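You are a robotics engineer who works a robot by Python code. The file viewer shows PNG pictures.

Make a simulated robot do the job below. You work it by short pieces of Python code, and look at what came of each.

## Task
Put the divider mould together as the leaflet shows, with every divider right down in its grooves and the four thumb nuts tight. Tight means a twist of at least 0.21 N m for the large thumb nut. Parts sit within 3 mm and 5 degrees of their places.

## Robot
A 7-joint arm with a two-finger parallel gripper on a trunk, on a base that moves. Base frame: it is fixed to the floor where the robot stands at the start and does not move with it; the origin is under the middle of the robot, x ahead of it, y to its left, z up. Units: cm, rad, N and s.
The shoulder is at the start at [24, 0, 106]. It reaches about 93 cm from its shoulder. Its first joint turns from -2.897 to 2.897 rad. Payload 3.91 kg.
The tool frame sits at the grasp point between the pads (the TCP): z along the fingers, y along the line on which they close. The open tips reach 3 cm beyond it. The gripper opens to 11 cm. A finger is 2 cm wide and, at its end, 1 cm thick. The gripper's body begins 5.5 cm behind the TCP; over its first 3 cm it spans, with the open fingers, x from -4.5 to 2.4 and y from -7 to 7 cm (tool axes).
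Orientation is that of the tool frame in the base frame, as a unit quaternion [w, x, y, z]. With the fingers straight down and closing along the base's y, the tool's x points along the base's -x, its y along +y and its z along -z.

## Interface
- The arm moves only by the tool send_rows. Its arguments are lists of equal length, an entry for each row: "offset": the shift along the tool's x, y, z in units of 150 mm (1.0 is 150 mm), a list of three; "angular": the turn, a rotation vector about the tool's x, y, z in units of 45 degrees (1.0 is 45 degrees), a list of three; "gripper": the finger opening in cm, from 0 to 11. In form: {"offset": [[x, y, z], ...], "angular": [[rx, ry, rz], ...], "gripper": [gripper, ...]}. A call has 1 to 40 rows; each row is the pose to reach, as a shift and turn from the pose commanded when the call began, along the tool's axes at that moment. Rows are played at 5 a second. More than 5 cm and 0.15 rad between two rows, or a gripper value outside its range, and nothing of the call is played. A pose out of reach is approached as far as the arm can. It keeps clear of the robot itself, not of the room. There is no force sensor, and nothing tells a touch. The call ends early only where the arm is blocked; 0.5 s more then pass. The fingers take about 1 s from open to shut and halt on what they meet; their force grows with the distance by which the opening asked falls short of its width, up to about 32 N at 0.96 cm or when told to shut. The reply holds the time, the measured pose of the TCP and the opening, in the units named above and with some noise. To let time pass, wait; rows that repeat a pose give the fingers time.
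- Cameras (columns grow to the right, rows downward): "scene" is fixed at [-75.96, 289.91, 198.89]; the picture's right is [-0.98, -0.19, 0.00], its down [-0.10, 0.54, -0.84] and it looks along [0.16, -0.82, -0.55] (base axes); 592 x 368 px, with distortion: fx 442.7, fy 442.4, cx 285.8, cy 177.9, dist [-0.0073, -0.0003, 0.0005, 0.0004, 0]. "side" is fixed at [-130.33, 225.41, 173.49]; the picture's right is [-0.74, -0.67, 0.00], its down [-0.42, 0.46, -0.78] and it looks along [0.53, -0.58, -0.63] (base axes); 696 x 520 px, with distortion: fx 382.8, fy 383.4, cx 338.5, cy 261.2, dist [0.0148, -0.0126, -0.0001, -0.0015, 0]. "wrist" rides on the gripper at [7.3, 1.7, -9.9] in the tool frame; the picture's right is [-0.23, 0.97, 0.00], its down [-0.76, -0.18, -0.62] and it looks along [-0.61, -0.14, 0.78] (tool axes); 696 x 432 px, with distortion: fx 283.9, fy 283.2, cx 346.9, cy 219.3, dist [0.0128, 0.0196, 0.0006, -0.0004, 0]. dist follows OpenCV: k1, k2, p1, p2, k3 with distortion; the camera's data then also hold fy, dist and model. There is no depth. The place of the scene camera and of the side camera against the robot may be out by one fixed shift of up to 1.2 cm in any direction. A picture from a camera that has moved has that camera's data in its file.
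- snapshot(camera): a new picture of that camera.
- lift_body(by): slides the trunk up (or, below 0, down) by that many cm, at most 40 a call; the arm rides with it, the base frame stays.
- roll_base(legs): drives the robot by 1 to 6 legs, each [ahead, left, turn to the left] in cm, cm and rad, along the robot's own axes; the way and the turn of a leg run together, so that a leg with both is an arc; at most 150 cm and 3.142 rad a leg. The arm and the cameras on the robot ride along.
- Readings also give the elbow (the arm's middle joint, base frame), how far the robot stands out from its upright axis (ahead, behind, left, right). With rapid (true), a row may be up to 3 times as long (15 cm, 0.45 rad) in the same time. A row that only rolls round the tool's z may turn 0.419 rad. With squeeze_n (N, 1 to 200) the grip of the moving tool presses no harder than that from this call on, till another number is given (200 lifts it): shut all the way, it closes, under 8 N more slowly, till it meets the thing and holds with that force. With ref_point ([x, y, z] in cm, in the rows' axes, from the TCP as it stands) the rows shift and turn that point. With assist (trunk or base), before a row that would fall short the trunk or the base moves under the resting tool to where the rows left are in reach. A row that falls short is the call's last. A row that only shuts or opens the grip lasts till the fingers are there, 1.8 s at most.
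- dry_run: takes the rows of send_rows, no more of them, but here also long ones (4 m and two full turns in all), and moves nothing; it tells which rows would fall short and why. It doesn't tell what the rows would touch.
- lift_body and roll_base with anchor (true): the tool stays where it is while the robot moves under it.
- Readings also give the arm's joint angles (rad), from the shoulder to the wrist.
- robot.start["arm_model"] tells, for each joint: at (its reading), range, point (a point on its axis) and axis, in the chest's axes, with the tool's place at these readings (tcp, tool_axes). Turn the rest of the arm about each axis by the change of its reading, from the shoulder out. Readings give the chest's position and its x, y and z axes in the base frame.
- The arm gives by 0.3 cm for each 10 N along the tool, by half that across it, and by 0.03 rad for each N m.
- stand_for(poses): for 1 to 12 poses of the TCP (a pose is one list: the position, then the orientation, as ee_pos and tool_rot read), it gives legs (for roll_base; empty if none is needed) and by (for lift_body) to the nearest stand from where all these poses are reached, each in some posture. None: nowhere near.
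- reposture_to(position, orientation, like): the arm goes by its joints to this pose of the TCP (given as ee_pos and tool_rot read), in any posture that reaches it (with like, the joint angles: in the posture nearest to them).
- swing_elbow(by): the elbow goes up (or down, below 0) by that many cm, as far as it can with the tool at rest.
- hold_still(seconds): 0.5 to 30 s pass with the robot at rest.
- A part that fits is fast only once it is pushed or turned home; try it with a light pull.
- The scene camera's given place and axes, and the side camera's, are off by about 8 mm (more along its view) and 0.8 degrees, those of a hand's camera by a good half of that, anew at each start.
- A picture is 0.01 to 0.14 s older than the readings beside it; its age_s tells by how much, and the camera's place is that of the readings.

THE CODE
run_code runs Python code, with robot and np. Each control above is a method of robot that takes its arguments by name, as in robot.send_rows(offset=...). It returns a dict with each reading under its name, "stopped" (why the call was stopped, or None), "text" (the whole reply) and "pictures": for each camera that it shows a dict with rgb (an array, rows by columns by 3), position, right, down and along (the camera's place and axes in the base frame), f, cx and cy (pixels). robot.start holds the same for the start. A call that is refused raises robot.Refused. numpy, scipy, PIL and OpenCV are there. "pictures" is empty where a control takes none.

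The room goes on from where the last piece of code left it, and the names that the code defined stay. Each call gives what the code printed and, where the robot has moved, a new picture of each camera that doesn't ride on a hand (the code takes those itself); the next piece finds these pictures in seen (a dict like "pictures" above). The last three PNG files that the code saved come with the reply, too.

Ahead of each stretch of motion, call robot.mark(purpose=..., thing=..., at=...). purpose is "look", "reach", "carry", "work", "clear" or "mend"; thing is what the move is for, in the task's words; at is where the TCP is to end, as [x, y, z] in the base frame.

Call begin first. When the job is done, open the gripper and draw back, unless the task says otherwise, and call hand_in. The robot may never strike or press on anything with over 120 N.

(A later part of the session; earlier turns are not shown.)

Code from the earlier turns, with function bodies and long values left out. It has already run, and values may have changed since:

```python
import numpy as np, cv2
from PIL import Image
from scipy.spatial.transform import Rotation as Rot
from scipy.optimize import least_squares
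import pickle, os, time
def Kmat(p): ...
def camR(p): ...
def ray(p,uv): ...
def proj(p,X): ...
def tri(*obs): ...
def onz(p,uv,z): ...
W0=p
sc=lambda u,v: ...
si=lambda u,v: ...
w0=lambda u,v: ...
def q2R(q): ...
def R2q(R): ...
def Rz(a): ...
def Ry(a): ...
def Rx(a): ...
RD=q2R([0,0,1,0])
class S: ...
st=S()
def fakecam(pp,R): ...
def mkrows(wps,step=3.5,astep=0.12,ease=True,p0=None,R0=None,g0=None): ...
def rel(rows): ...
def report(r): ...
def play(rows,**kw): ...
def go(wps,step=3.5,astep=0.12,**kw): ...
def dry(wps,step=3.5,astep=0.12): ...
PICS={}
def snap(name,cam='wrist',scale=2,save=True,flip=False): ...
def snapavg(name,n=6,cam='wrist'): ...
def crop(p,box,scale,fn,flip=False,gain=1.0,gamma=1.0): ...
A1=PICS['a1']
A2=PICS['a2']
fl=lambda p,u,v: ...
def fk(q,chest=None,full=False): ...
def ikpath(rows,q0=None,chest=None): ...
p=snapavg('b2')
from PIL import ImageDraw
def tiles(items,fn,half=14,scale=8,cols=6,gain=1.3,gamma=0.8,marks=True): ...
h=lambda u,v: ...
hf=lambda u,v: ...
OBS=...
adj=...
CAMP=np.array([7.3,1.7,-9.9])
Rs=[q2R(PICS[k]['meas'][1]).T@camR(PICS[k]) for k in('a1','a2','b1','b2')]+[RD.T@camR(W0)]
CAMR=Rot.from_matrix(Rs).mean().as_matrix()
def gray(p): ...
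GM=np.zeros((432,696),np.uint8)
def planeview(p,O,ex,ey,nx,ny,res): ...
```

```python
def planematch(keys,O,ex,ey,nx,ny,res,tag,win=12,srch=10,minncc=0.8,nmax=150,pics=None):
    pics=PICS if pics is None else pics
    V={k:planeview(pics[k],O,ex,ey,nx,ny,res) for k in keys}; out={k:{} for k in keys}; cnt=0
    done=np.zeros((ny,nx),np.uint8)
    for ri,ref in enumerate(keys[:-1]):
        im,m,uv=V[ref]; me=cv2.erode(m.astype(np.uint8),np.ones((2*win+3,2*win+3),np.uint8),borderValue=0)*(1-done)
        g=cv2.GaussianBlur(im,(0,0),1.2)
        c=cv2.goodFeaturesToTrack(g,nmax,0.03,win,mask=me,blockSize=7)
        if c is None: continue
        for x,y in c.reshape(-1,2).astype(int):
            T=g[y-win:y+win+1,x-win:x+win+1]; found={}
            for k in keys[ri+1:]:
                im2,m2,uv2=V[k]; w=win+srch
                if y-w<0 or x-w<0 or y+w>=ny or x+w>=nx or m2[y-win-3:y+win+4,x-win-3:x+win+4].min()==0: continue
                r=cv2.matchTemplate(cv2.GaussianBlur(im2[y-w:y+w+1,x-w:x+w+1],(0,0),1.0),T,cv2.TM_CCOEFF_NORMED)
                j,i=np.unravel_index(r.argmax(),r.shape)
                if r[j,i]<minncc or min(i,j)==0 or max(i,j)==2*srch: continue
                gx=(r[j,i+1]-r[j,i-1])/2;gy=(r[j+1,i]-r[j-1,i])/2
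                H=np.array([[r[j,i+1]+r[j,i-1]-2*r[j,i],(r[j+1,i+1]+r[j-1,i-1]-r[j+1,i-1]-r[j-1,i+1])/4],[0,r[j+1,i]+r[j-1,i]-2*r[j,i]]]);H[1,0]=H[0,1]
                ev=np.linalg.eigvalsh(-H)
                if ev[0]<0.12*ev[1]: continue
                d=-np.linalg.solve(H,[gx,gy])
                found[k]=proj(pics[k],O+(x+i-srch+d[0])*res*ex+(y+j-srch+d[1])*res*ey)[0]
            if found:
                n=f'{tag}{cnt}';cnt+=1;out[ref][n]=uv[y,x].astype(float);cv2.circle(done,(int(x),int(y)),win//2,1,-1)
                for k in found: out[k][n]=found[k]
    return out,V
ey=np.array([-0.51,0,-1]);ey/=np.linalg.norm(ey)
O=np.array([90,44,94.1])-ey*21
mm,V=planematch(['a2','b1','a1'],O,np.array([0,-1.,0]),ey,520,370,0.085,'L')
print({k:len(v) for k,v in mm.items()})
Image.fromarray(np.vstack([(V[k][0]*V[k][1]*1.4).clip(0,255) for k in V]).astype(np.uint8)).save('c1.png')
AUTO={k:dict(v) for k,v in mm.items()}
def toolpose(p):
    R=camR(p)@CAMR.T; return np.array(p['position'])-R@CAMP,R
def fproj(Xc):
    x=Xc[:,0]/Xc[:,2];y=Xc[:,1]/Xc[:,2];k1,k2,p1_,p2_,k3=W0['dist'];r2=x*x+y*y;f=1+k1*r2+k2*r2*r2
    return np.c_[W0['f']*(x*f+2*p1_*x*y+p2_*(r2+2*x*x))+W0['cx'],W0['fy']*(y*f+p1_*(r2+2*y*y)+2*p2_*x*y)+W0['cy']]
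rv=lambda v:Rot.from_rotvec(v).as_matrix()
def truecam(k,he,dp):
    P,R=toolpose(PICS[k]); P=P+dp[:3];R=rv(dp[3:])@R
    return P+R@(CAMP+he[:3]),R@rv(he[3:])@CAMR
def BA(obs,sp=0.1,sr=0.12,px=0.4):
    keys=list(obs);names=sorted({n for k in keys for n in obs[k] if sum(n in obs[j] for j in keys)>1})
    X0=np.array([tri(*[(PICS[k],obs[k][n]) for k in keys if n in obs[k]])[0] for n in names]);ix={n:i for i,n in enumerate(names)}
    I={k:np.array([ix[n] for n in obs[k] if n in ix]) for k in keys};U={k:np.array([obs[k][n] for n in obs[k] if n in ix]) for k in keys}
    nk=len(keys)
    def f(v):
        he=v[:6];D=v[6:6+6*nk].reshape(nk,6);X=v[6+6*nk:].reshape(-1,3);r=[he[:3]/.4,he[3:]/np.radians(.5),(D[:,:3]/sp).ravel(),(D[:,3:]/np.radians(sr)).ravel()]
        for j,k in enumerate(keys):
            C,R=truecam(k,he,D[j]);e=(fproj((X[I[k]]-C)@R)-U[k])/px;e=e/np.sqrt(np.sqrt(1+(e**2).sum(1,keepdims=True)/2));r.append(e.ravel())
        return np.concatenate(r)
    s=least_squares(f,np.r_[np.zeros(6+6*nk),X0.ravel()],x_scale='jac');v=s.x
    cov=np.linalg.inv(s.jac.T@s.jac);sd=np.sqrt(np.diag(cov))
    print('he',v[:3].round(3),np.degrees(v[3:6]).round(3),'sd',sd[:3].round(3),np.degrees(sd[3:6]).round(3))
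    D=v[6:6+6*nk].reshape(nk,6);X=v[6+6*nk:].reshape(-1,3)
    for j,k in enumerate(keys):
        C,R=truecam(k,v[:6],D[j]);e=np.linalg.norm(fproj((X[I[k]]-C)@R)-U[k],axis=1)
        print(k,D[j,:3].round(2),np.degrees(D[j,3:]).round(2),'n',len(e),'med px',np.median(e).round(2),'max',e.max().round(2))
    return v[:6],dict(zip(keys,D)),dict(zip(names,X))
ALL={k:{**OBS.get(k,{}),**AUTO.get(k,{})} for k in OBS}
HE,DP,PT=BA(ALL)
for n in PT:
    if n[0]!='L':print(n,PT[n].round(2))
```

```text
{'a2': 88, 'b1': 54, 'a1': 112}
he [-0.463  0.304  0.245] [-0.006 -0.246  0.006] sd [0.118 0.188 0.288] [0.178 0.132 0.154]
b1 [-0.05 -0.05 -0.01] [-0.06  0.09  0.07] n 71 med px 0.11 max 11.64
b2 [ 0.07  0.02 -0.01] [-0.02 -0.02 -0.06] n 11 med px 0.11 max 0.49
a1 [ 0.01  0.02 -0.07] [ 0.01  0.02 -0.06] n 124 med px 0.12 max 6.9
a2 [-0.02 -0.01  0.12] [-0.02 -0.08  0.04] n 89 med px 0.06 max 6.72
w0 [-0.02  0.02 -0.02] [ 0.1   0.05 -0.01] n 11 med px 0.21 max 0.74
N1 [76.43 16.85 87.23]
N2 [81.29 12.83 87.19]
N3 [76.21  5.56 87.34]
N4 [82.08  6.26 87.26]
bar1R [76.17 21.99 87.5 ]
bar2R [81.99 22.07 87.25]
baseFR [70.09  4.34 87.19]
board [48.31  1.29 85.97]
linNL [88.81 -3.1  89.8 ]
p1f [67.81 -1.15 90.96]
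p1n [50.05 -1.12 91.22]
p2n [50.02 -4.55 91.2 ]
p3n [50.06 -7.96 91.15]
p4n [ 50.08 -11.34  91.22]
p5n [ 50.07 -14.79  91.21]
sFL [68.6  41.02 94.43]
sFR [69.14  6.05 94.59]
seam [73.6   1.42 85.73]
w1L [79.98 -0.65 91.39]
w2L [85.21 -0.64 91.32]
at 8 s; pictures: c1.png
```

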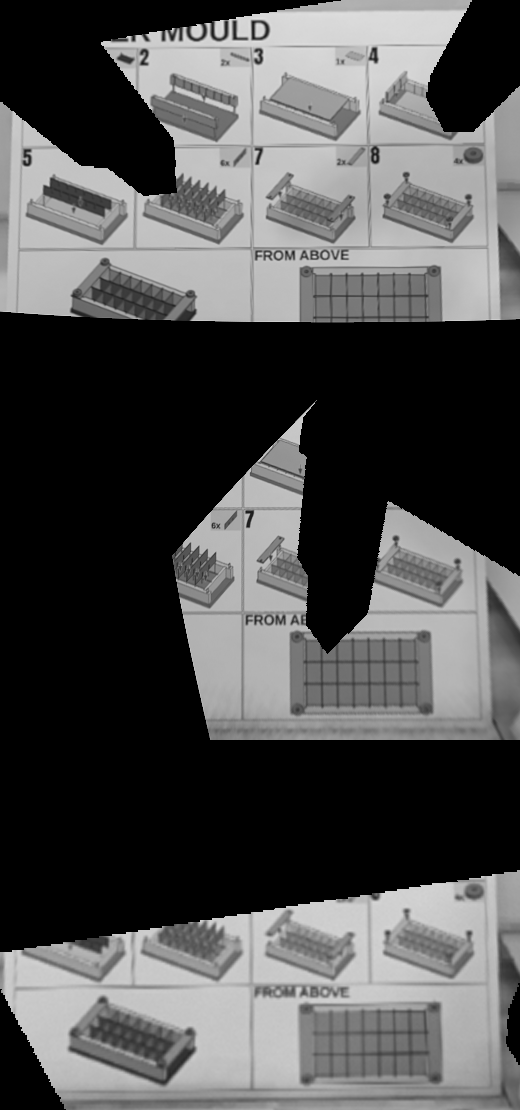

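```python
def toolproj(X,he=None):
    he=HE if he is None else he
    X=np.array(X,float).reshape(-1,3);return fproj((X-CAMP-he[:3])@(rv(he[3:])@CAMR))
def overlay(p,box,scale,fn,segs=(),pts=(),gain=1.3,gamma=0.8,ret=False):
    a=p.get('rgbf',p['rgb']).astype(np.float32);x0,y0,x1,y1=box
    a=cv2.resize(np.ascontiguousarray(a[y0:y1,x0:x1]),None,fx=scale,fy=scale,interpolation=cv2.INTER_CUBIC)
    im=Image.fromarray((np.clip(a*gain/255,0,1)**gamma*255).astype(np.uint8));d=ImageDraw.Draw(im)
    T=lambda uv:((uv[0]-x0+.5)*scale-.5,(uv[1]-y0+.5)*scale-.5)
    for s in segs:
        d.line([T(u) for u in s[0]],fill=s[1])
    for u,c in pts:
        x,y=T(u);d.ellipse([x-1,y-1,x+1,y+1],fill=c)
    if ret: return im
    im.save(fn)
def hcat(ims,fn):
    o=Image.new('RGB',(sum(i.width+2 for i in ims),max(i.height for i in ims)));x=0
    for i in ims:o.paste(i,(x,0));x+=i.width+2
    o.save(fn)
segs=[]
for s in(-1,1):
    segs.append((toolproj([[1,s*5.49,-4],[1,s*5.49,3],[-1,s*5.49,3],[-1,s*5.49,-4]]),(0,255,0)))
hcat([overlay(A2,(160,165,270,310),6,None,segs,gain=2.5,ret=True),overlay(A2,(450,115,590,260),6,None,segs,gain=2.5,ret=True)],'c1.png')
hcat([overlay(PICS['b2'],(205,172,260,232),12,None,gain=2.2,ret=True),overlay(PICS['b2'],(450,118,505,178),12,None,gain=2.2,ret=True)],'c2.png')
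print(toolproj([[1,-5.49,3],[-1,-5.49,3],[1,5.49,3],[-1,5.49,3]]))
```

```text
[[228.78059942 176.79104654]
 [246.2726854  207.58995201]
 [450.20275816 129.15191394]
 [450.24914312 167.45144605]]
at 8 s; pictures: c1.png, c2.png
```

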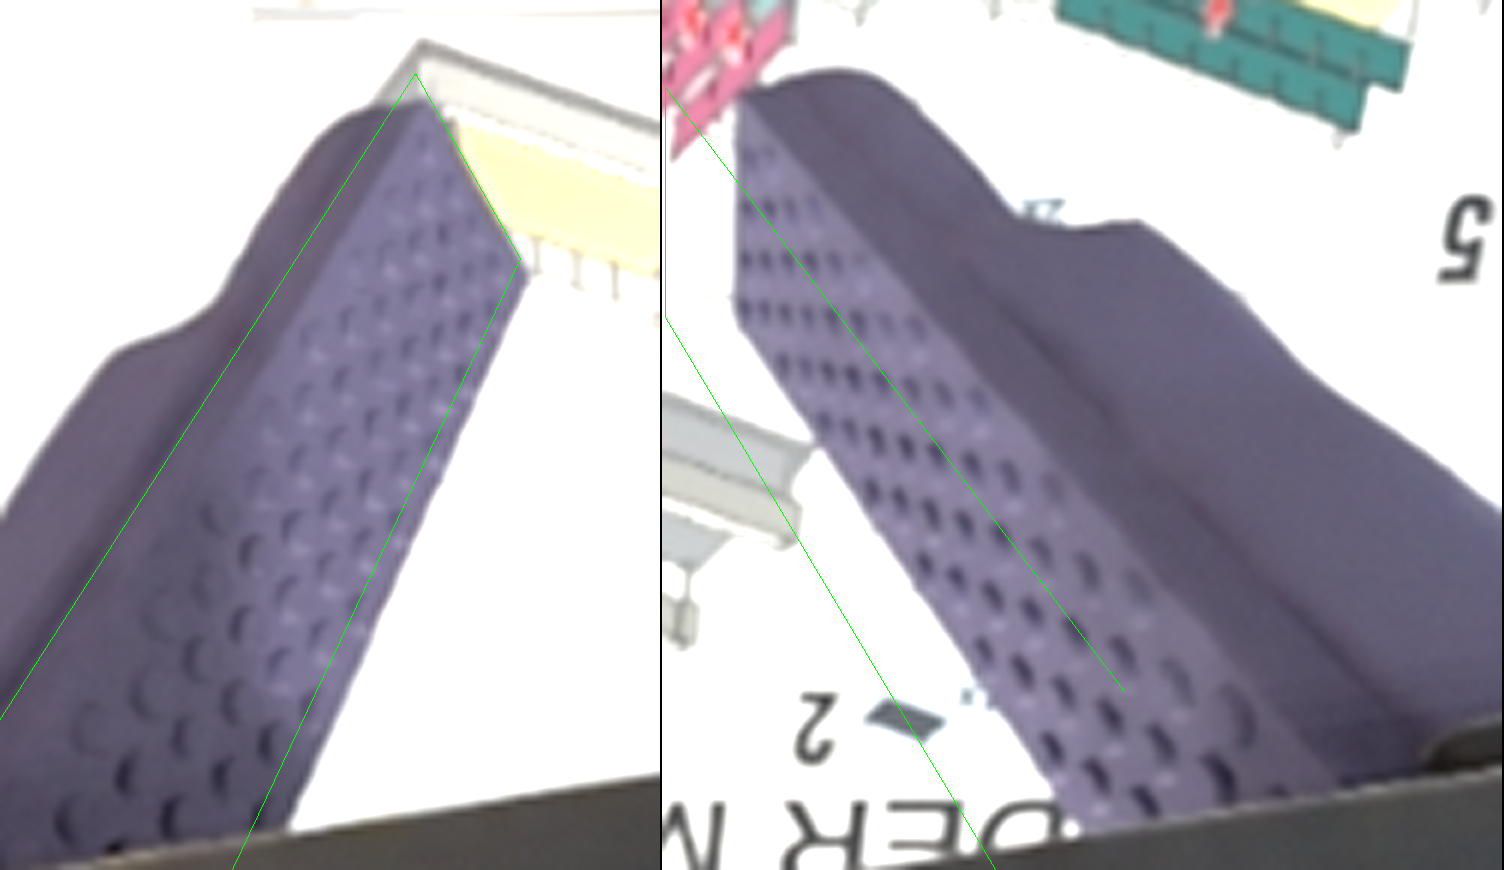

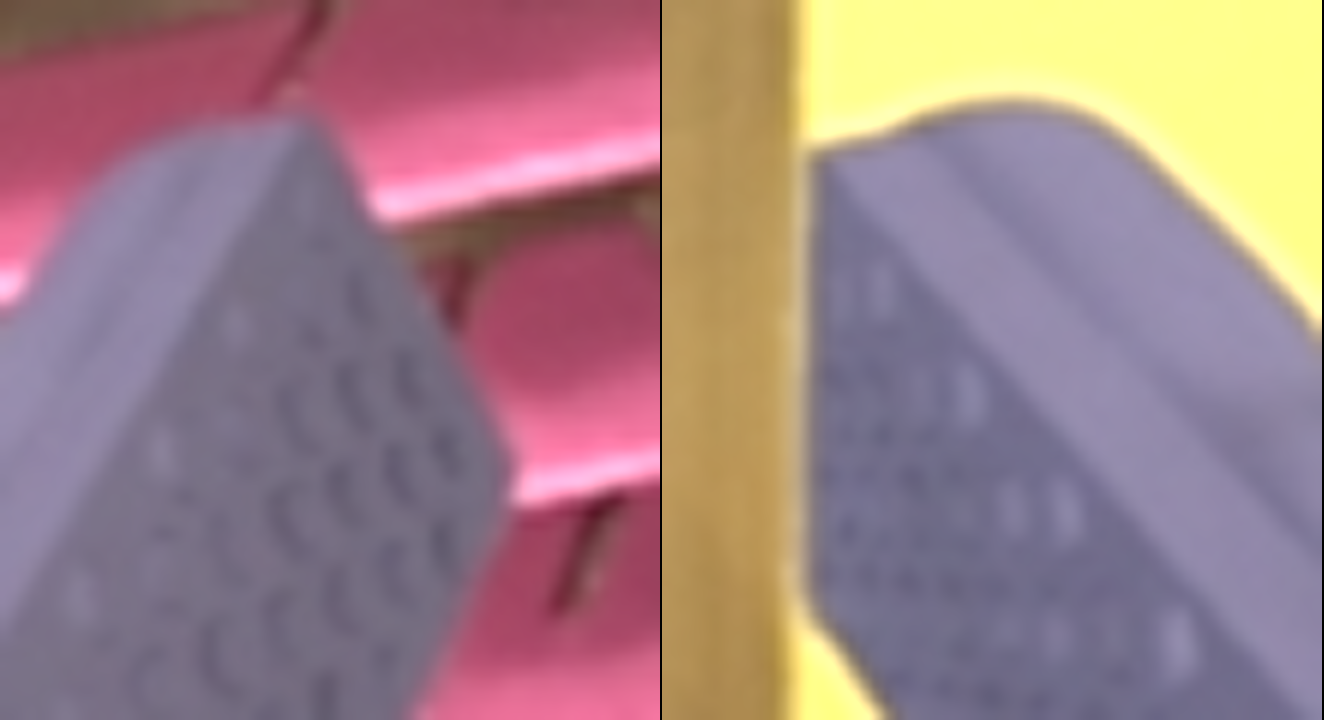

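```python
FING=[(11-.02,-1,1,(230.7,181.0)),(10.98,-1,-1,(247.9,210.7)),(10.98,1,1,(461.7,130.0)),(10.98,1,-1,(461.3,167.5))]
def BA(obs,sp=0.1,sr=0.12,px=0.35,quiet=False):
    keys=list(obs);names=sorted({n for k in keys for n in obs[k] if sum(n in obs[j] for j in keys)>1})
    X0=np.array([tri(*[(PICS[k],obs[k][n]) for k in keys if n in obs[k]])[0] for n in names]);ix={n:i for i,n in enumerate(names)}
    I={k:np.array([ix[n] for n in obs[k] if n in ix]) for k in keys};U={k:np.array([obs[k][n] for n in obs[k] if n in ix]) for k in keys}
    nk=len(keys);n0=9
    def f(v):
        he=v[:6];D=v[n0:n0+6*nk].reshape(nk,6);X=v[n0+6*nk:].reshape(-1,3);r=[he[:3]/.4,he[3:]/np.radians(.5),(D[:,:3]/sp).ravel(),(D[:,3:]/np.radians(sr)).ravel()]
        r.append([v[6]/.1,v[7]/.1,v[8]/.04])
        r.append(((toolproj([[sx*(1+v[6]),sy*(g/2+v[8]),3+v[7]] for g,sy,sx,_ in FING],he)-np.array([x[3] for x in FING]))/.5).ravel())
        for j,k in enumerate(keys):
            C,R=truecam(k,he,D[j]);e=(fproj((X[I[k]]-C)@R)-U[k])/px;e=e/np.sqrt(np.sqrt(1+(e**2).sum(1,keepdims=True)/2));r.append(e.ravel())
        return np.concatenate(r)
    s=least_squares(f,np.r_[np.zeros(n0+6*nk),X0.ravel()],x_scale='jac');v=s.x
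    cov=np.linalg.inv(s.jac.T@s.jac);sd=np.sqrt(np.diag(cov))
    print('he',v[:3].round(3),np.degrees(v[3:6]).round(3),'sd',sd[:3].round(3),np.degrees(sd[3:6]).round(3),'finger',v[6:9].round(3), 'res',(s.fun[6+6*nk+3:][:2*len(FING)]*.5).round(1))
    D=v[n0:n0+6*nk].reshape(nk,6);X=v[n0+6*nk:].reshape(-1,3)
    for j,k in enumerate(keys):
        C,R=truecam(k,v[:6],D[j]);e=np.linalg.norm(fproj((X[I[k]]-C)@R)-U[k],axis=1)
        print(k,D[j,:3].round(2),np.degrees(D[j,3:]).round(2),'n',len(e),'med px',np.median(e).round(2),'max',e.max().round(2))
        for i in np.where(e>1.2)[0]:
            n=names[I[k][i]]
            if n in AUTO.get(k,{}): del AUTO[k][n]
    return v[:6],dict(zip(keys,D)),dict(zip(names,X))
for it in range(2):
    ALL={k:{**OBS.get(k,{}),**AUTO.get(k,{})} for k in OBS}
    HE,DP,PT=BA(ALL)
for n in PT:
    if n[0]!='L':print(n,PT[n].round(2))
```

```text
he [-0.514 -0.058  0.509] [-0.303 -0.235  0.209] sd [0.052 0.044 0.102] [0.142 0.123 0.104] finger [-0.047 -0.141  0.068] res [ 0.1 -0.2 -0.  -0.1  0.   0.1 -0.4  0.2]
b1 [ 0.04 -0.07 -0.  ] [-0.06  0.1   0.04] n 71 med px 0.09 max 11.9
b2 [ 0.13 -0.01  0.  ] [-0.01 -0.04  0.02] n 11 med px 0.09 max 0.47
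a1 [-0.03  0.05 -0.07] [-0.01  0.01 -0.06] n 124 med px 0.1 max 7.02
a2 [-0.2  -0.03  0.08] [-0.03  0.02 -0.02] n 89 med px 0.05 max 6.56
w0 [ 0.06  0.06 -0.  ] [ 0.13 -0.06  0.04] n 11 med px 0.14 max 0.7
he [-0.531 -0.096  0.535] [-0.434 -0.164  0.178] sd [0.051 0.043 0.102] [0.14  0.122 0.104] finger [-0.048 -0.111  0.064] res [ 0.1 -0.2 -0.  -0.   0.1  0.1 -0.3  0.1]
b1 [-0.01 -0.08  0.05] [-0.07  0.03  0.05] n 57 med px 0.04 max 1.01
b2 [0.11 0.01 0.02] [ 0.   -0.04  0.05] n 11 med px 0.12 max 0.31
a1 [-0.03  0.02 -0.08] [-0.    0.02 -0.03] n 112 med px 0.07 max 0.85
a2 [-0.11  0.   -0.01] [-0.01  0.06 -0.08] n 82 med px 0.03 max 0.19
w0 [0.05 0.04 0.02] [ 0.09 -0.07  0.03] n 11 med px 0.15 max 0.71
N1 [76.39 16.71 87.01]
N2 [81.23 12.68 86.94]
N3 [76.13  5.46 87.07]
N4 [81.98  6.13 87.01]
bar1R [76.18 21.84 87.26]
bar2R [81.98 21.91 87.  ]
baseFR [70.14  4.2  86.74]
board [48.29  1.32 85.58]
linNL [88.72 -3.15 89.44]
p1f [67.72 -1.14 90.78]
p1n [50.01 -1.1  90.85]
p2n [49.98 -4.52 90.81]
p3n [50.   -7.92 90.74]
p4n [ 50.01 -11.28  90.8 ]
p5n [ 49.99 -14.72  90.77]
sFL [68.67 40.8  94.32]
sFR [69.04  5.99 94.44]
seam [73.49  1.41 85.54]
w1L [79.8  -0.67 91.23]
w2L [85.   -0.64 91.31]
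at 8 s; pictures: none, as the robot has not moved
```

```python
def cal(k,dp=None):
    p=dict(PICS[k]);C,R=truecam(k,HE,DP.get(k,np.zeros(6)) if dp is None else dp);p['position']=C;p['right'],p['down'],p['along']=R.T;return p
def ortho(k,z,xr,yr,s=30,gain=1.3,gamma=.8,grid=5,plane=None):
    # picture: right = -y, up = +x
    p=cal(k) if isinstance(k,str) else k
    ys=yr[1]-(np.arange(int((yr[1]-yr[0])*s))+.5)/s;xs=xr[1]-(np.arange(int((xr[1]-xr[0])*s))+.5)/s
    Y,X=np.meshgrid(ys,xs);P=np.stack([X,Y,np.full_like(X,z)],-1)
    if plane is not None: P=plane(P)
    Xc=(P.reshape(-1,3)-p['position'])@camR(p);uv=fproj(Xc);uv[(Xc[:,2]<=0)|(np.abs(Xc[:,:2]).max(1)>1.6*Xc[:,2])]=-10
    uv=uv.reshape(*X.shape,2).astype(np.float32)
    a=cv2.remap(p.get('rgbf',p['rgb']).astype(np.float32),uv[...,0],uv[...,1],cv2.INTER_CUBIC)
    im=Image.fromarray((np.clip(a*gain/255,0,1)**gamma*255).astype(np.uint8));d=ImageDraw.Draw(im)
    for y in range(int(np.ceil(yr[0])),int(yr[1])+1):
        u=(yr[1]-y)*s-.5;d.line([(u,0),(u,10 if y%grid==0 else 4)],fill=(0,255,0))
        if y%grid==0:d.text((u+2,10),str(y),fill=(0,255,0))
    for x in range(int(np.ceil(xr[0])),int(xr[1])+1):
        v=(xr[1]-x)*s-.5;d.line([(0,v),(10 if x%grid==0 else 4,v)],fill=(0,255,0))
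        if x%grid==0:d.text((12,v-4),str(x),fill=(0,255,0))
    return im
def vcat(ims,fn):
    o=Image.new('RGB',(max(i.width for i in ims),sum(i.height+2 for i in ims)));y=0
    for i in ims:o.paste(i,(0,y));y+=i.height+2
    o.save(fn)
vcat([ortho(k,91.27,(77,88),(-39,2),35,gain=1.1) for k in('b2','a1','b1')],'c1.png')
vcat([ortho(k,86.75,(45,73),(0,46),20,gain=1.8) for k in('w0','a1')],'c2.png')
vcat([ortho(k,89.44,(85,110),(-38,2),16) for k in('b2','a1','a2')],'c3.png')
```

```text
at 8 s; pictures: c1.png, c2.png, c3.png
```

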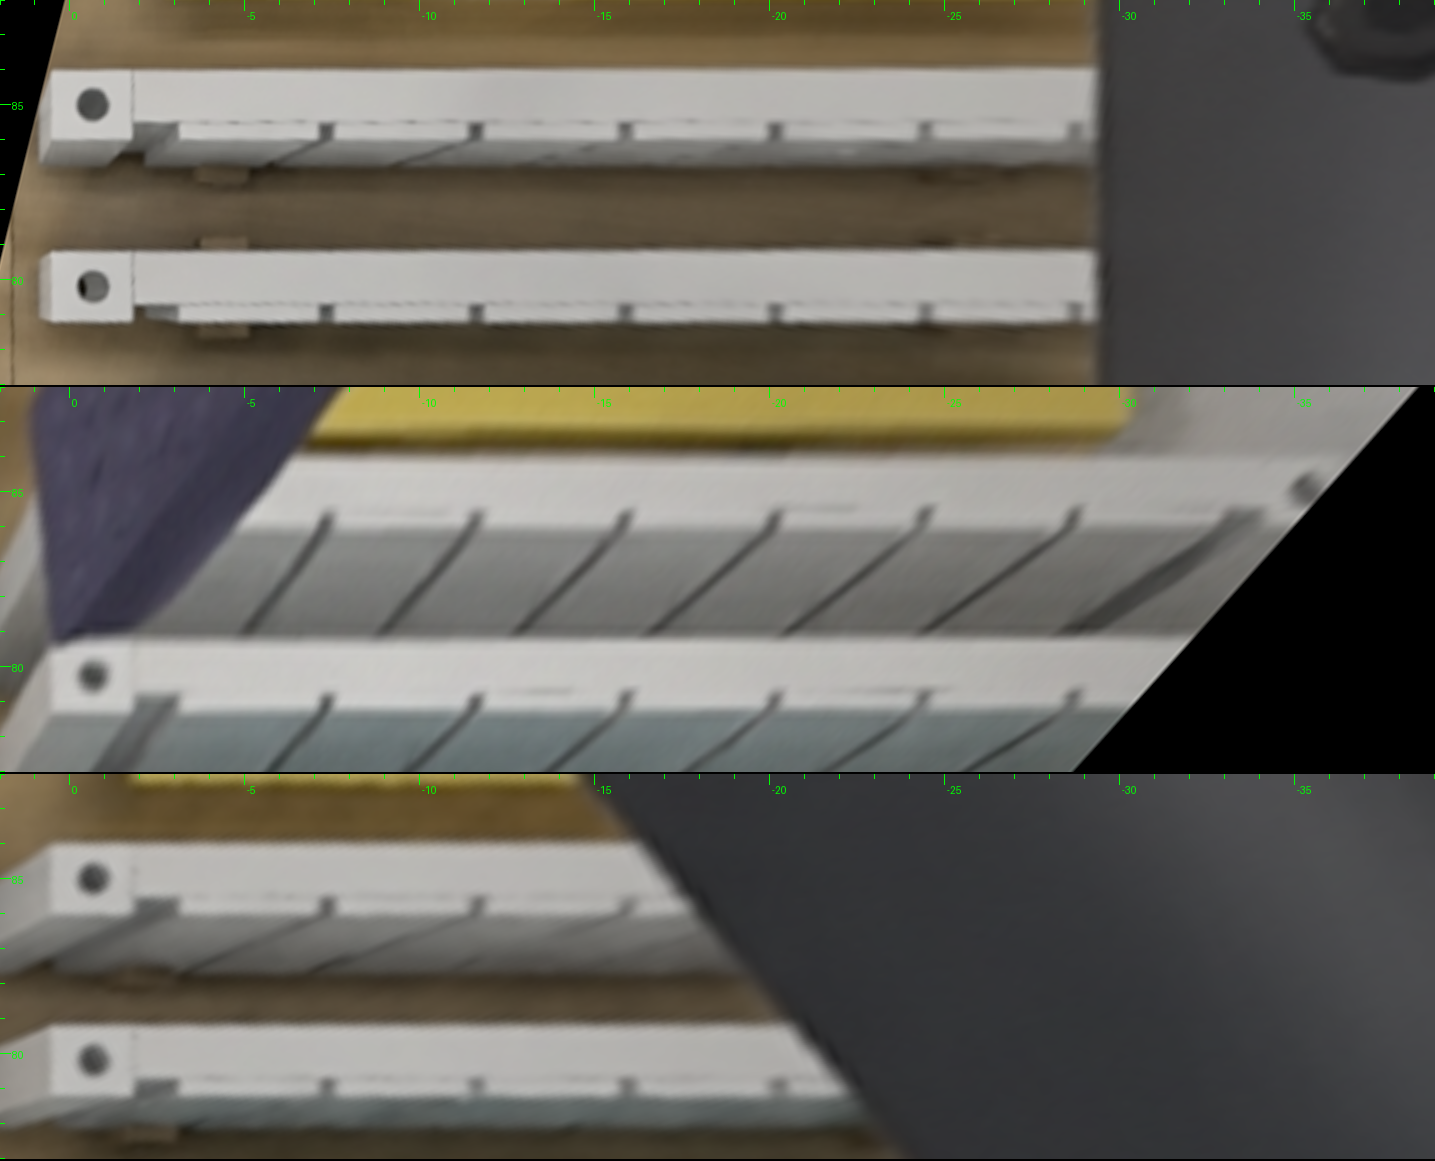

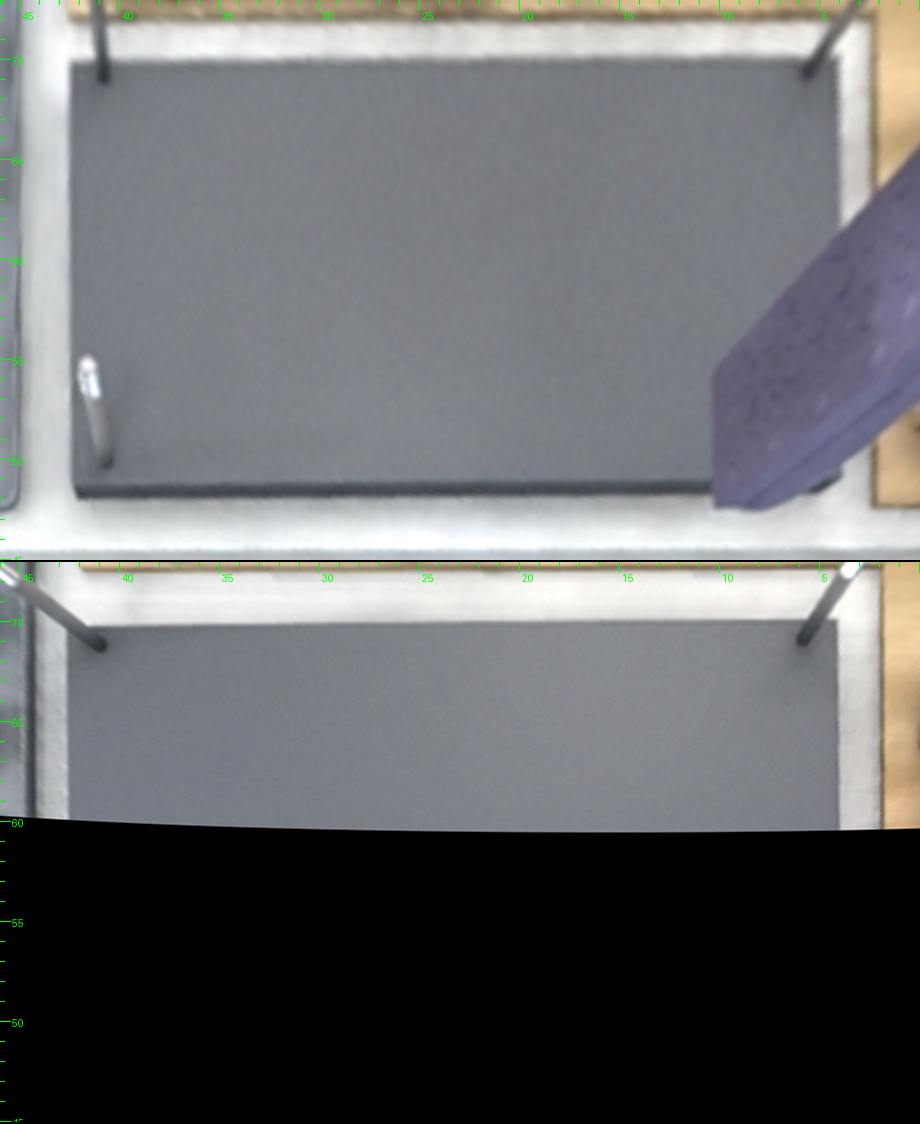

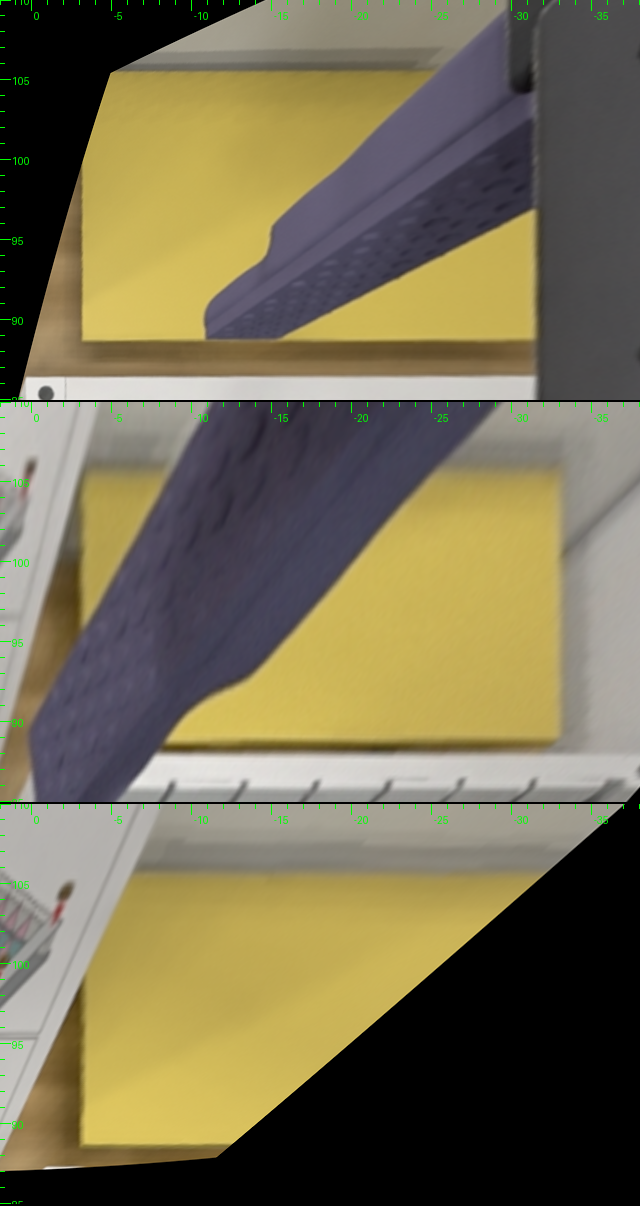

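```python
from scipy.ndimage import map_coordinates
VAR={};PRI={}
def setv(n,v,s=None,mean=None):
    VAR[n]=np.array(v,float)
    if s is not None: PRI[n]=(np.array(v if mean is None else mean,float),np.broadcast_to(np.array(s,float),VAR[n].shape).copy())
def poseR(v): return Rz(v[3])@rv(np.radians([v[4],v[5],0]))
def rect(x,y,z,x0=None,y0=None):
    x0=-x if x0 is None else x0;y0=-y if y0 is None else y0
    c=[(x0,y0,z),(x,y0,z),(x,y,z),(x0,y,z)];return [(c[i],c[(i+1)%4]) for i in range(4)]
# feature = (a,b,radius,kind)  kind: 0 step edge, 1 dark line, 2 bright line
def circ(cx,cy,z,r,n=8):
    out=[]
    for i in range(n):
        a=2*np.pi*(i+.5)/n;c=np.array([cx+r*np.cos(a),cy+r*np.sin(a),z]);t=np.array([-np.sin(a),np.cos(a),0])*r*.12
        out.append((c-t,c+t,0,3))
    return out
def sh_base(s):
    hx,hy,h,sx,sy,r,H=s
    F=[(a,b,0,0) for a,b in rect(hx,hy,0)]+[(a,b,0,0) for a,b in rect(hx,hy,-h)]
    B=[((-hx,-hy,-h),(hx,hy,0))]
    for i in(-1,1):
        for j in(-1,1):
            for sd in(-1,1):
                F.append(((i*sx,j*sy,.2),(i*sx,j*sy,5.4),sd*r,0));F.append(((i*sx,j*sy,5.9),(i*sx,j*sy,H-.2),sd*r,0))
    return F,B
def sh_wall(s):
    t,hl,H,sy,r,pit,g0,g1,gd=s;F=[]
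    F+=[((t,-hl,0),(t,hl,0),0,0),((-t,-hl,0),(t,-hl,0),0,0),((-t,hl,0),(t,hl,0),0,0),((t,-hl,-H),(t,hl,-H),0,0)]
    ys=[-g0]+[(i-2.5)*pit for i in range(6)]+[g0]
    for a,b in zip(ys[:-1],ys[1:]):F.append(((-t,a+.4,0),(-t,b-.4,0),0,0));F.append(((-t,a+.4,-H),(-t,b-.4,-H),0,0))
    for j in(-1,1):
        F.append(((-t,j*g1,0),(-t,j*hl,0),0,0));F+=circ(0,j*sy,0,r)
        for y in(g0,g1):F.append(((-t+.1,j*y,0),(-t+gd-.1,j*y,0),0,3))
        for i in(-1,1):F.append(((i*t,j*hl,0),(i*t,j*hl,-H),0,0))
    for y in ys[1:-1]:F.append(((-t+.15,y,0),(-t+gd-.1,y,0),0,1))
    return F,[((-t,-hl,-H),(t,hl,0))]
def sh_plate(s):
    hx,hy,H=s[:3]
    F=[(a,b,0,0) for a,b in rect(hx,hy,0)];return F,[((-hx,-hy,-H),(hx,hy,0))]
SHP={'base':sh_base,'wall':sh_wall,'liner':sh_plate}
setv('he',np.r_[HE[:3],np.degrees(HE[3:])],[.4,.4,.4,.5,.5,.5],np.zeros(6));setv('fing',[0,0,0],[.1,.1,.04])
setv('S_base',[10.6,19.35,1.2,9.5,17.36,.3,7.65],[.3,.3,.2,.3,.3,.03,.2])
setv('S_wall',[1,18.54,5.55,17.36,.47,4.275,14.89,16.22,.5],[.05,.2,.3,.2,.05,.05,.2,.2,.01])
setv('S_liner',[8.4,14.9,.3],[.3,.3,.02])
flat=[1,1,1,2,.001,.001]
setv('base0',[59.35,23.45,86.75,-.5*-1,0,0],flat);setv('w1_0',[79.8,-18.02,91.27,0,0,0],flat);setv('w2_0',[85.0,-18.02,91.27,0,0,0],flat);setv('lin0',[97.15,-18.05,89.44,0,0,0],flat)
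SCENE={}  # picture -> list of (shape, posevar, frame)
GAP={}
def regpic(k,objs,gap=None,sp=.1,sr=.12):
    SCENE[k]=list(objs);GAP[k]=st.last['finger_gap'] if gap is None else gap
    PICS[k]['tool']=toolpose(PICS[k])
    if 'D_'+k not in VAR:setv('D_'+k,np.zeros(6),[sp]*3+[sr]*3)
def toolof(k,D=None):
    D=VAR['D_'+k] if D is None else D;P,R=PICS[k]['tool'];return P+D[:3],rv(np.radians(D[3:]))@R
def camof(k,he=None,D=None):
    he=VAR['he'] if he is None else he;P,R=toolof(k,D);return P+R@(CAMP+he[:3]),R@rv(np.radians(he[3:]))@CAMR
def cal(k):
    p=dict(PICS[k]);C,R=camof(k);p['position']=C;p['right'],p['down'],p['along']=R.T;return p
def objpose(k,o,v=None,D=None):
    v=VAR[o[1]] if v is None else v;P,R=v[:3],poseR(v)
    if len(o)>2 and o[2]=='tool':
        Pt,Rt=toolof(k,D);Rt=Rt@RD.T;return Pt+Rt@P,Rt@R   # held: pose given in the upright tool frame (z up, x=-tool x)
    return P,R
BODY=np.zeros((432,696),np.uint8);cv2.fillPoly(BODY,[np.array([(0,432),(0,418),(92,316),(110,306),(608,235),(622,237),(696,305),(696,432)])],1)
def occluded(k,X,eps=.06):
    C,Rc=camof(k);occ=np.zeros(len(X),bool);bx=[]
    for o in SCENE[k]:
        P,R=objpose(k,o)
        for lo,hi in SHP[o[0]](VAR['S_'+o[0]])[1]:bx.append((P,R,np.array(lo,float),np.array(hi,float),eps))
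    P,R=toolof(k);g=GAP[k]/2
    for s in(-1,1):
        for (y0,y1,z0,z1,xx) in((g,g+1.2,-1,3.1,1.1),(g,g+1.9,-5.5,.3,1.15),(g-.1,g+2.2,-7,-4.7,1.7)):
            bx.append((P,R,np.array([-xx,min(s*y0,s*y1),z0]),np.array([xx,max(s*y0,s*y1),z1]),-.06))
    for P,R,lo,hi,e in bx:
        e=np.minimum(e,(hi-lo)*.3);o=(C-P)@R;d=(X-C)@R;d[np.abs(d)<1e-9]=1e-9
        t0=(lo+e-o)/d;t1=(hi-e-o)/d;a=np.minimum(t0,t1).max(1);b=np.maximum(t0,t1).min(1);occ|=(a<b)&(a<1)&(b>0)
    Xc=(X-C)@Rc;ok=(Xc[:,2]>1)&(np.abs(Xc[:,:2]).max(1)<1.5*Xc[:,2]);Xc[~ok]=[0,0,1];uv=fproj(Xc)
    ok&=(uv[:,0]>4)&(uv[:,0]<691)&(uv[:,1]>4)&(uv[:,1]<427);ui=np.clip(uv.round().astype(int),0,[695,431])
    ok&=BODY[ui[:,1],ui[:,0]]==0
    if 'mask' in PICS[k]: ok&=PICS[k]['mask'][ui[:,1],ui[:,0]]==0
    return occ|~ok
def featarr(o,s=None):
    F=SHP[o[0]](VAR['S_'+o[0]] if s is None else s)[0]
    return np.array([f[0] for f in F],float),np.array([f[1] for f in F],float),np.array([f[2] for f in F],float),np.array([f[3] for f in F])
def samples3(k,o,idx,t,he=None,D=None,v=None,s=None,tang=False):
    A,B,r,kd=featarr(o,s);P,R=objpose(k,o,v,D);C,Rc=camof(k,he,D)
    X=(A[idx]+(B[idx]-A[idx])*t[:,None])@R.T+P;d=(B[idx]-A[idx])@R.T
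    n=np.cross(d,X-C);X=X+r[idx,None]*n/np.linalg.norm(n,axis=1,keepdims=True)
    Xc=(X-C)@Rc;Xc[:,2]=np.maximum(Xc[:,2],.5);uv=fproj(Xc)
    if tang:
        T=fproj(Xc+.01*(d/np.linalg.norm(d,axis=1,keepdims=True))@Rc)-uv;return X,uv,T/(np.linalg.norm(T,axis=1,keepdims=True)+1e-12)
    return uv
def visible(k,o,sp=.35):
    A,B,r,kd=featarr(o);L=np.linalg.norm(B-A,axis=1);idx=[];t=[]
    for i in range(len(A)):
        if kd[i] in(1,3) and L[i]<.7:tt=[.5] if L[i]<.15 else [.25,.75]
        else:
            n=max(1,int((L[i]-.4)/sp));tt=(.2+(np.arange(n)+.5)/n*(L[i]-.4))/L[i]
        idx+=[i]*len(tt);t+=list(tt)
    idx=np.array(idx);t=np.array(t);X,uv,T=samples3(k,o,idx,t,tang=True);m=~occluded(k,X)
    return idx[m],t[m],uv[m],T[m],kd[idx[m]]
EDG={}
def measure(k,rad=2.0,thr=5,only=None):
    img=PICS[k].get('rgbf',PICS[k]['rgb']).astype(np.float32)
    VV=[visible(k,o) for o in SCENE[k]]
    for o,(idx,t,uv,T,kd) in zip(SCENE[k],VV):
        if only and o[1] not in only: continue
        EDG.pop((k,o),None)
        if not len(idx):continue
        N=np.c_[-T[:,1],T[:,0]];ss=np.arange(-rad-3,rad+3.01,.25);pr=0
        for w in(-1,0,1):
            G=uv[:,None]+ss[None,:,None]*N[:,None]+(w*np.where(np.isin(kd,(1,3)),.4,1.2))[:,None,None]*T[:,None]
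            pr=pr+np.stack([map_coordinates(img[...,c],[G[...,1],G[...,0]],order=3,mode='nearest',prefilter=False) for c in range(3)],-1)/3
        g=np.zeros(pr.shape[:2]);g[:,2:-2]=np.linalg.norm(pr[:,4:]-pr[:,:-4],axis=2)/1.73
        lum=pr.mean(2);l2=np.zeros_like(g);l2[:,7:-7]=(lum[:,14:]+lum[:,:-14])/2-lum[:,7:-7]
        g=np.where((kd==1)[:,None],l2,np.where((kd==2)[:,None],-l2,g))
        pk=np.zeros_like(g,bool);pk[:,1:-1]=(g[:,1:-1]>g[:,:-2])&(g[:,1:-1]>=g[:,2:]);pk&=np.abs(ss)<=rad
        sc_=np.where(pk,g*np.exp(-.5*(ss/(rad*.8))**2),0);j=sc_.argmax(1).clip(1,len(ss)-2);ar=np.arange(len(j));ok=pk[ar,j]&(g[ar,j]>thr)
        # drop samples with a stronger edge close by
        near=np.abs(ss[None]-ss[j][:,None])<3;ok&=np.where(near,g,0).max(1)<=g[ar,j]*1.5
        a,b,c=g[ar,j-1],g[ar,j],g[ar,j+1];off=ss[j]+.25*.5*(a-c)/np.minimum(a-2*b+c,-1e-9)
        if ok.sum()==0:continue
        idx,t,U,N=idx[ok],t[ok],(uv+off[:,None]*N)[ok],N[ok];cnt=np.bincount(idx)[idx]
        EDG[(k,o)]=(idx,t,U,N,np.sqrt(.2**2+.1**2*cnt)*np.where(b[ok]<12,1.7,1))
def factors(pics=None,pts=True,extra=()):
    Fs=[]
    for (k,o),(idx,t,U,N,sg) in EDG.items():
        if pics is not None and k not in pics:continue
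        Fs.append((['he','D_'+k,o[1],'S_'+o[0]],lambda he,D,v,s,k=k,o=o,idx=idx,t=t,U=U,N=N:((samples3(k,o,idx,t,he,D,v,s)-U)*N).sum(1),sg,.35))
    if pts:
        for k in POBS:
            if pics is not None and k not in pics:continue
            for n,uv in POBS[k].items():
                if 'P_'+n in VAR:Fs.append((['he','D_'+k,'P_'+n],('pt',k,uv),.2 if n[0]=='L' else .4,.5))
    return Fs+list(extra)+EXTRA
_cc={}
def solve(Fs,free=None,it=4,verbose=True):
    names=sorted({n for f in Fs for n in f[0] if free is None or free(n)});off={};m=0
    for n in names:off[n]=m;m+=len(VAR[n])
    for _ in range(it):
        Hh=np.zeros((m,m));b=np.zeros(m);cams={}
        for vs,fn,sg,rob in Fs:
            fr=[i for i,n in enumerate(vs) if n in off]
            if not fr:continue
            a=[VAR[n] for n in vs];J=[];cols=[]
            if isinstance(fn,tuple):
                k=fn[1]
                if k not in cams:
                    L=[camof(k)]+[camof(k,a[0]+1e-4*e,a[1]) for e in np.eye(6)]+[camof(k,a[0],a[1]+1e-4*e) for e in np.eye(6)];L+=[(L[0][0]-1e-4*e,L[0][1]) for e in np.eye(3)]
                    cams[k]=(np.array([x[0] for x in L]),np.array([x[1] for x in L]))
                u=fproj(np.einsum('ij,ijk->ik',a[2]-cams[k][0],cams[k][1]));r=u[0]-fn[2];JJ=(u[1:]-u[0])/1e-4
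                for i in fr:J+=list(JJ[6*i:6*i+len(a[i])]);cols+=list(range(off[vs[i]],off[vs[i]]+len(a[i])))
            else:
                r=np.asarray(fn(*a),float)
                for i in fr:
                    for j in range(len(a[i])):
                        a2=list(a);a2[i]=a[i].copy();a2[i][j]+=1e-4;J.append((np.asarray(fn(*a2))-r)/1e-4);cols.append(off[vs[i]]+j)
            w=1/np.asarray(sg)**2*(1/(1+(r/rob)**2) if rob else np.ones(len(r)));J=np.array(J)
            Hh[np.ix_(cols,cols)]+=(J*w)@J.T;b[cols]+=(J*w)@r
        for n in names:
            sl=np.arange(off[n],off[n]+len(VAR[n]))
            if n in PRI:Hh[sl,sl]+=1/PRI[n][1]**2;b[sl]+=(VAR[n]-PRI[n][0])/PRI[n][1]**2
            else:Hh[sl,sl]+=1e-3
        d=-np.linalg.solve(Hh,b)
        for n in names:VAR[n]=VAR[n]+d[off[n]:off[n]+len(VAR[n])]
    sd=np.sqrt(np.diag(np.linalg.inv(Hh)));SD={n:sd[off[n]:off[n]+len(VAR[n])] for n in names}
    if verbose:
        for n in names:
            if not n.startswith('P_'):print(n,VAR[n].round(3),'sd',SD[n].round(3))
    return SD
np.set_printoptions(suppress=True,linewidth=200)
def show(k,fn,box=(0,0,696,320),scale=2,gain=1.2,ret=False):
    pts=[]
    for o in SCENE[k]:
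        idx,t,uv,T,kd=visible(k,o,.25);pts+=[(u,(255,0,0)) for u in uv]
        if (k,o) in EDG:
            i2,t2,U,N,sg=EDG[(k,o)];r=((samples3(k,o,i2,t2)-U)*N).sum(1);pts+=[(u,(0,255,0) if abs(x)<.5 else (0,120,255)) for u,x in zip(U,r)]
    return overlay(PICS[k],box,scale,fn,pts=pts,gain=gain,ret=ret)
POBS={k:dict(v) for k,v in ALL.items()}
for n,X in PT.items():setv('P_'+n,X)
del VAR['P_sFL'],VAR['P_sFR'],VAR['P_baseFR']
def f_fing(he,fg):
    X=np.array([[sx*(1+fg[0]),sy*(g/2+fg[2]),3+fg[1]] for g,sy,sx,_ in FING]);return (fproj((X-CAMP-he[:3])@(rv(np.radians(he[3:]))@CAMR))-np.array([x[3] for x in FING])).ravel()
EXTRA=[(['he','fing'],f_fing,.4,0),(['S_base','S_wall'],lambda a,b:[a[4]-b[3]],.005,0),(['w1_0','w2_0'],lambda a,b:[a[2]-b[2]],.005,0)]
OB0=[('base','base0'),('wall','w1_0'),('wall','w2_0'),('liner','lin0')]
for k in('w0','a1','a2','b1','b2'):
    regpic(k,OB0,10.98);VAR['D_'+k]=np.r_[DP[k][:3],np.degrees(DP[k][3:])]
t0=time.time()
for rad in(3,2,1.5):
    for k in SCENE:measure(k,rad)
    solve(factors(),verbose=rad==1.5)
print(time.time()-t0)
vcat([show(k,None,ret=True) for k in('a1','w0')],'c1.png');vcat([show(k,None,ret=True) for k in('b1','b2')],'c2.png')
```

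```text
D_a1 [-0.01   0.152 -0.074 -0.092 -0.016 -0.222] sd [0.056 0.051 0.05  0.06  0.078 0.056]
D_a2 [-0.107 -0.003  0.002  0.007  0.076 -0.105] sd [0.069 0.059 0.058 0.068 0.094 0.072]
D_b1 [-0.038 -0.079  0.021 -0.027 -0.039  0.071] sd [0.056 0.052 0.051 0.073 0.067 0.056]
D_b2 [ 0.118 -0.002 -0.012  0.038 -0.036  0.022] sd [0.071 0.063 0.051 0.081 0.071 0.056]
D_w0 [ 0.036 -0.066  0.064  0.181 -0.098  0.179] sd [0.083 0.08  0.069 0.08  0.086 0.063]
S_base [10.601 19.198  1.459  9.498 17.403  0.358  7.65 ] sd [0.023 0.039 0.059 0.022 0.033 0.004 0.2  ]
S_liner [ 8.404 14.914  0.3  ] sd [0.022 0.038 0.02 ]
S_wall [ 1.01  18.575  5.276 17.4    0.454  4.292 14.94  16.258  0.5  ] sd [0.003 0.036 0.019 0.034 0.004 0.009 0.03  0.033 0.01 ]
base0 [59.402 23.371 86.896  0.363  0.    -0.   ] sd [0.062 0.054 0.12  0.092 0.001 0.001]
fing [-0.051 -0.102  0.051] sd [0.012 0.089 0.03 ]
he [-0.553 -0.118  0.571 -0.515 -0.148  0.198] sd [0.041 0.025 0.097 0.063 0.067 0.086]
lin0 [ 97.104 -18.069  89.451   0.002  -0.      0.   ] sd [0.102 0.103 0.121 0.107 0.001 0.001]
w1_0 [ 79.827 -18.086  91.128  -0.017  -0.      0.   ] sd [0.079 0.087 0.115 0.094 0.001 0.001]
w2_0 [ 85.042 -18.087  91.127  -0.      0.      0.   ] sd [0.084 0.09  0.115 0.095 0.001 0.001]
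6.107637166976929
at 8 s; pictures: c1.png, c2.png
```

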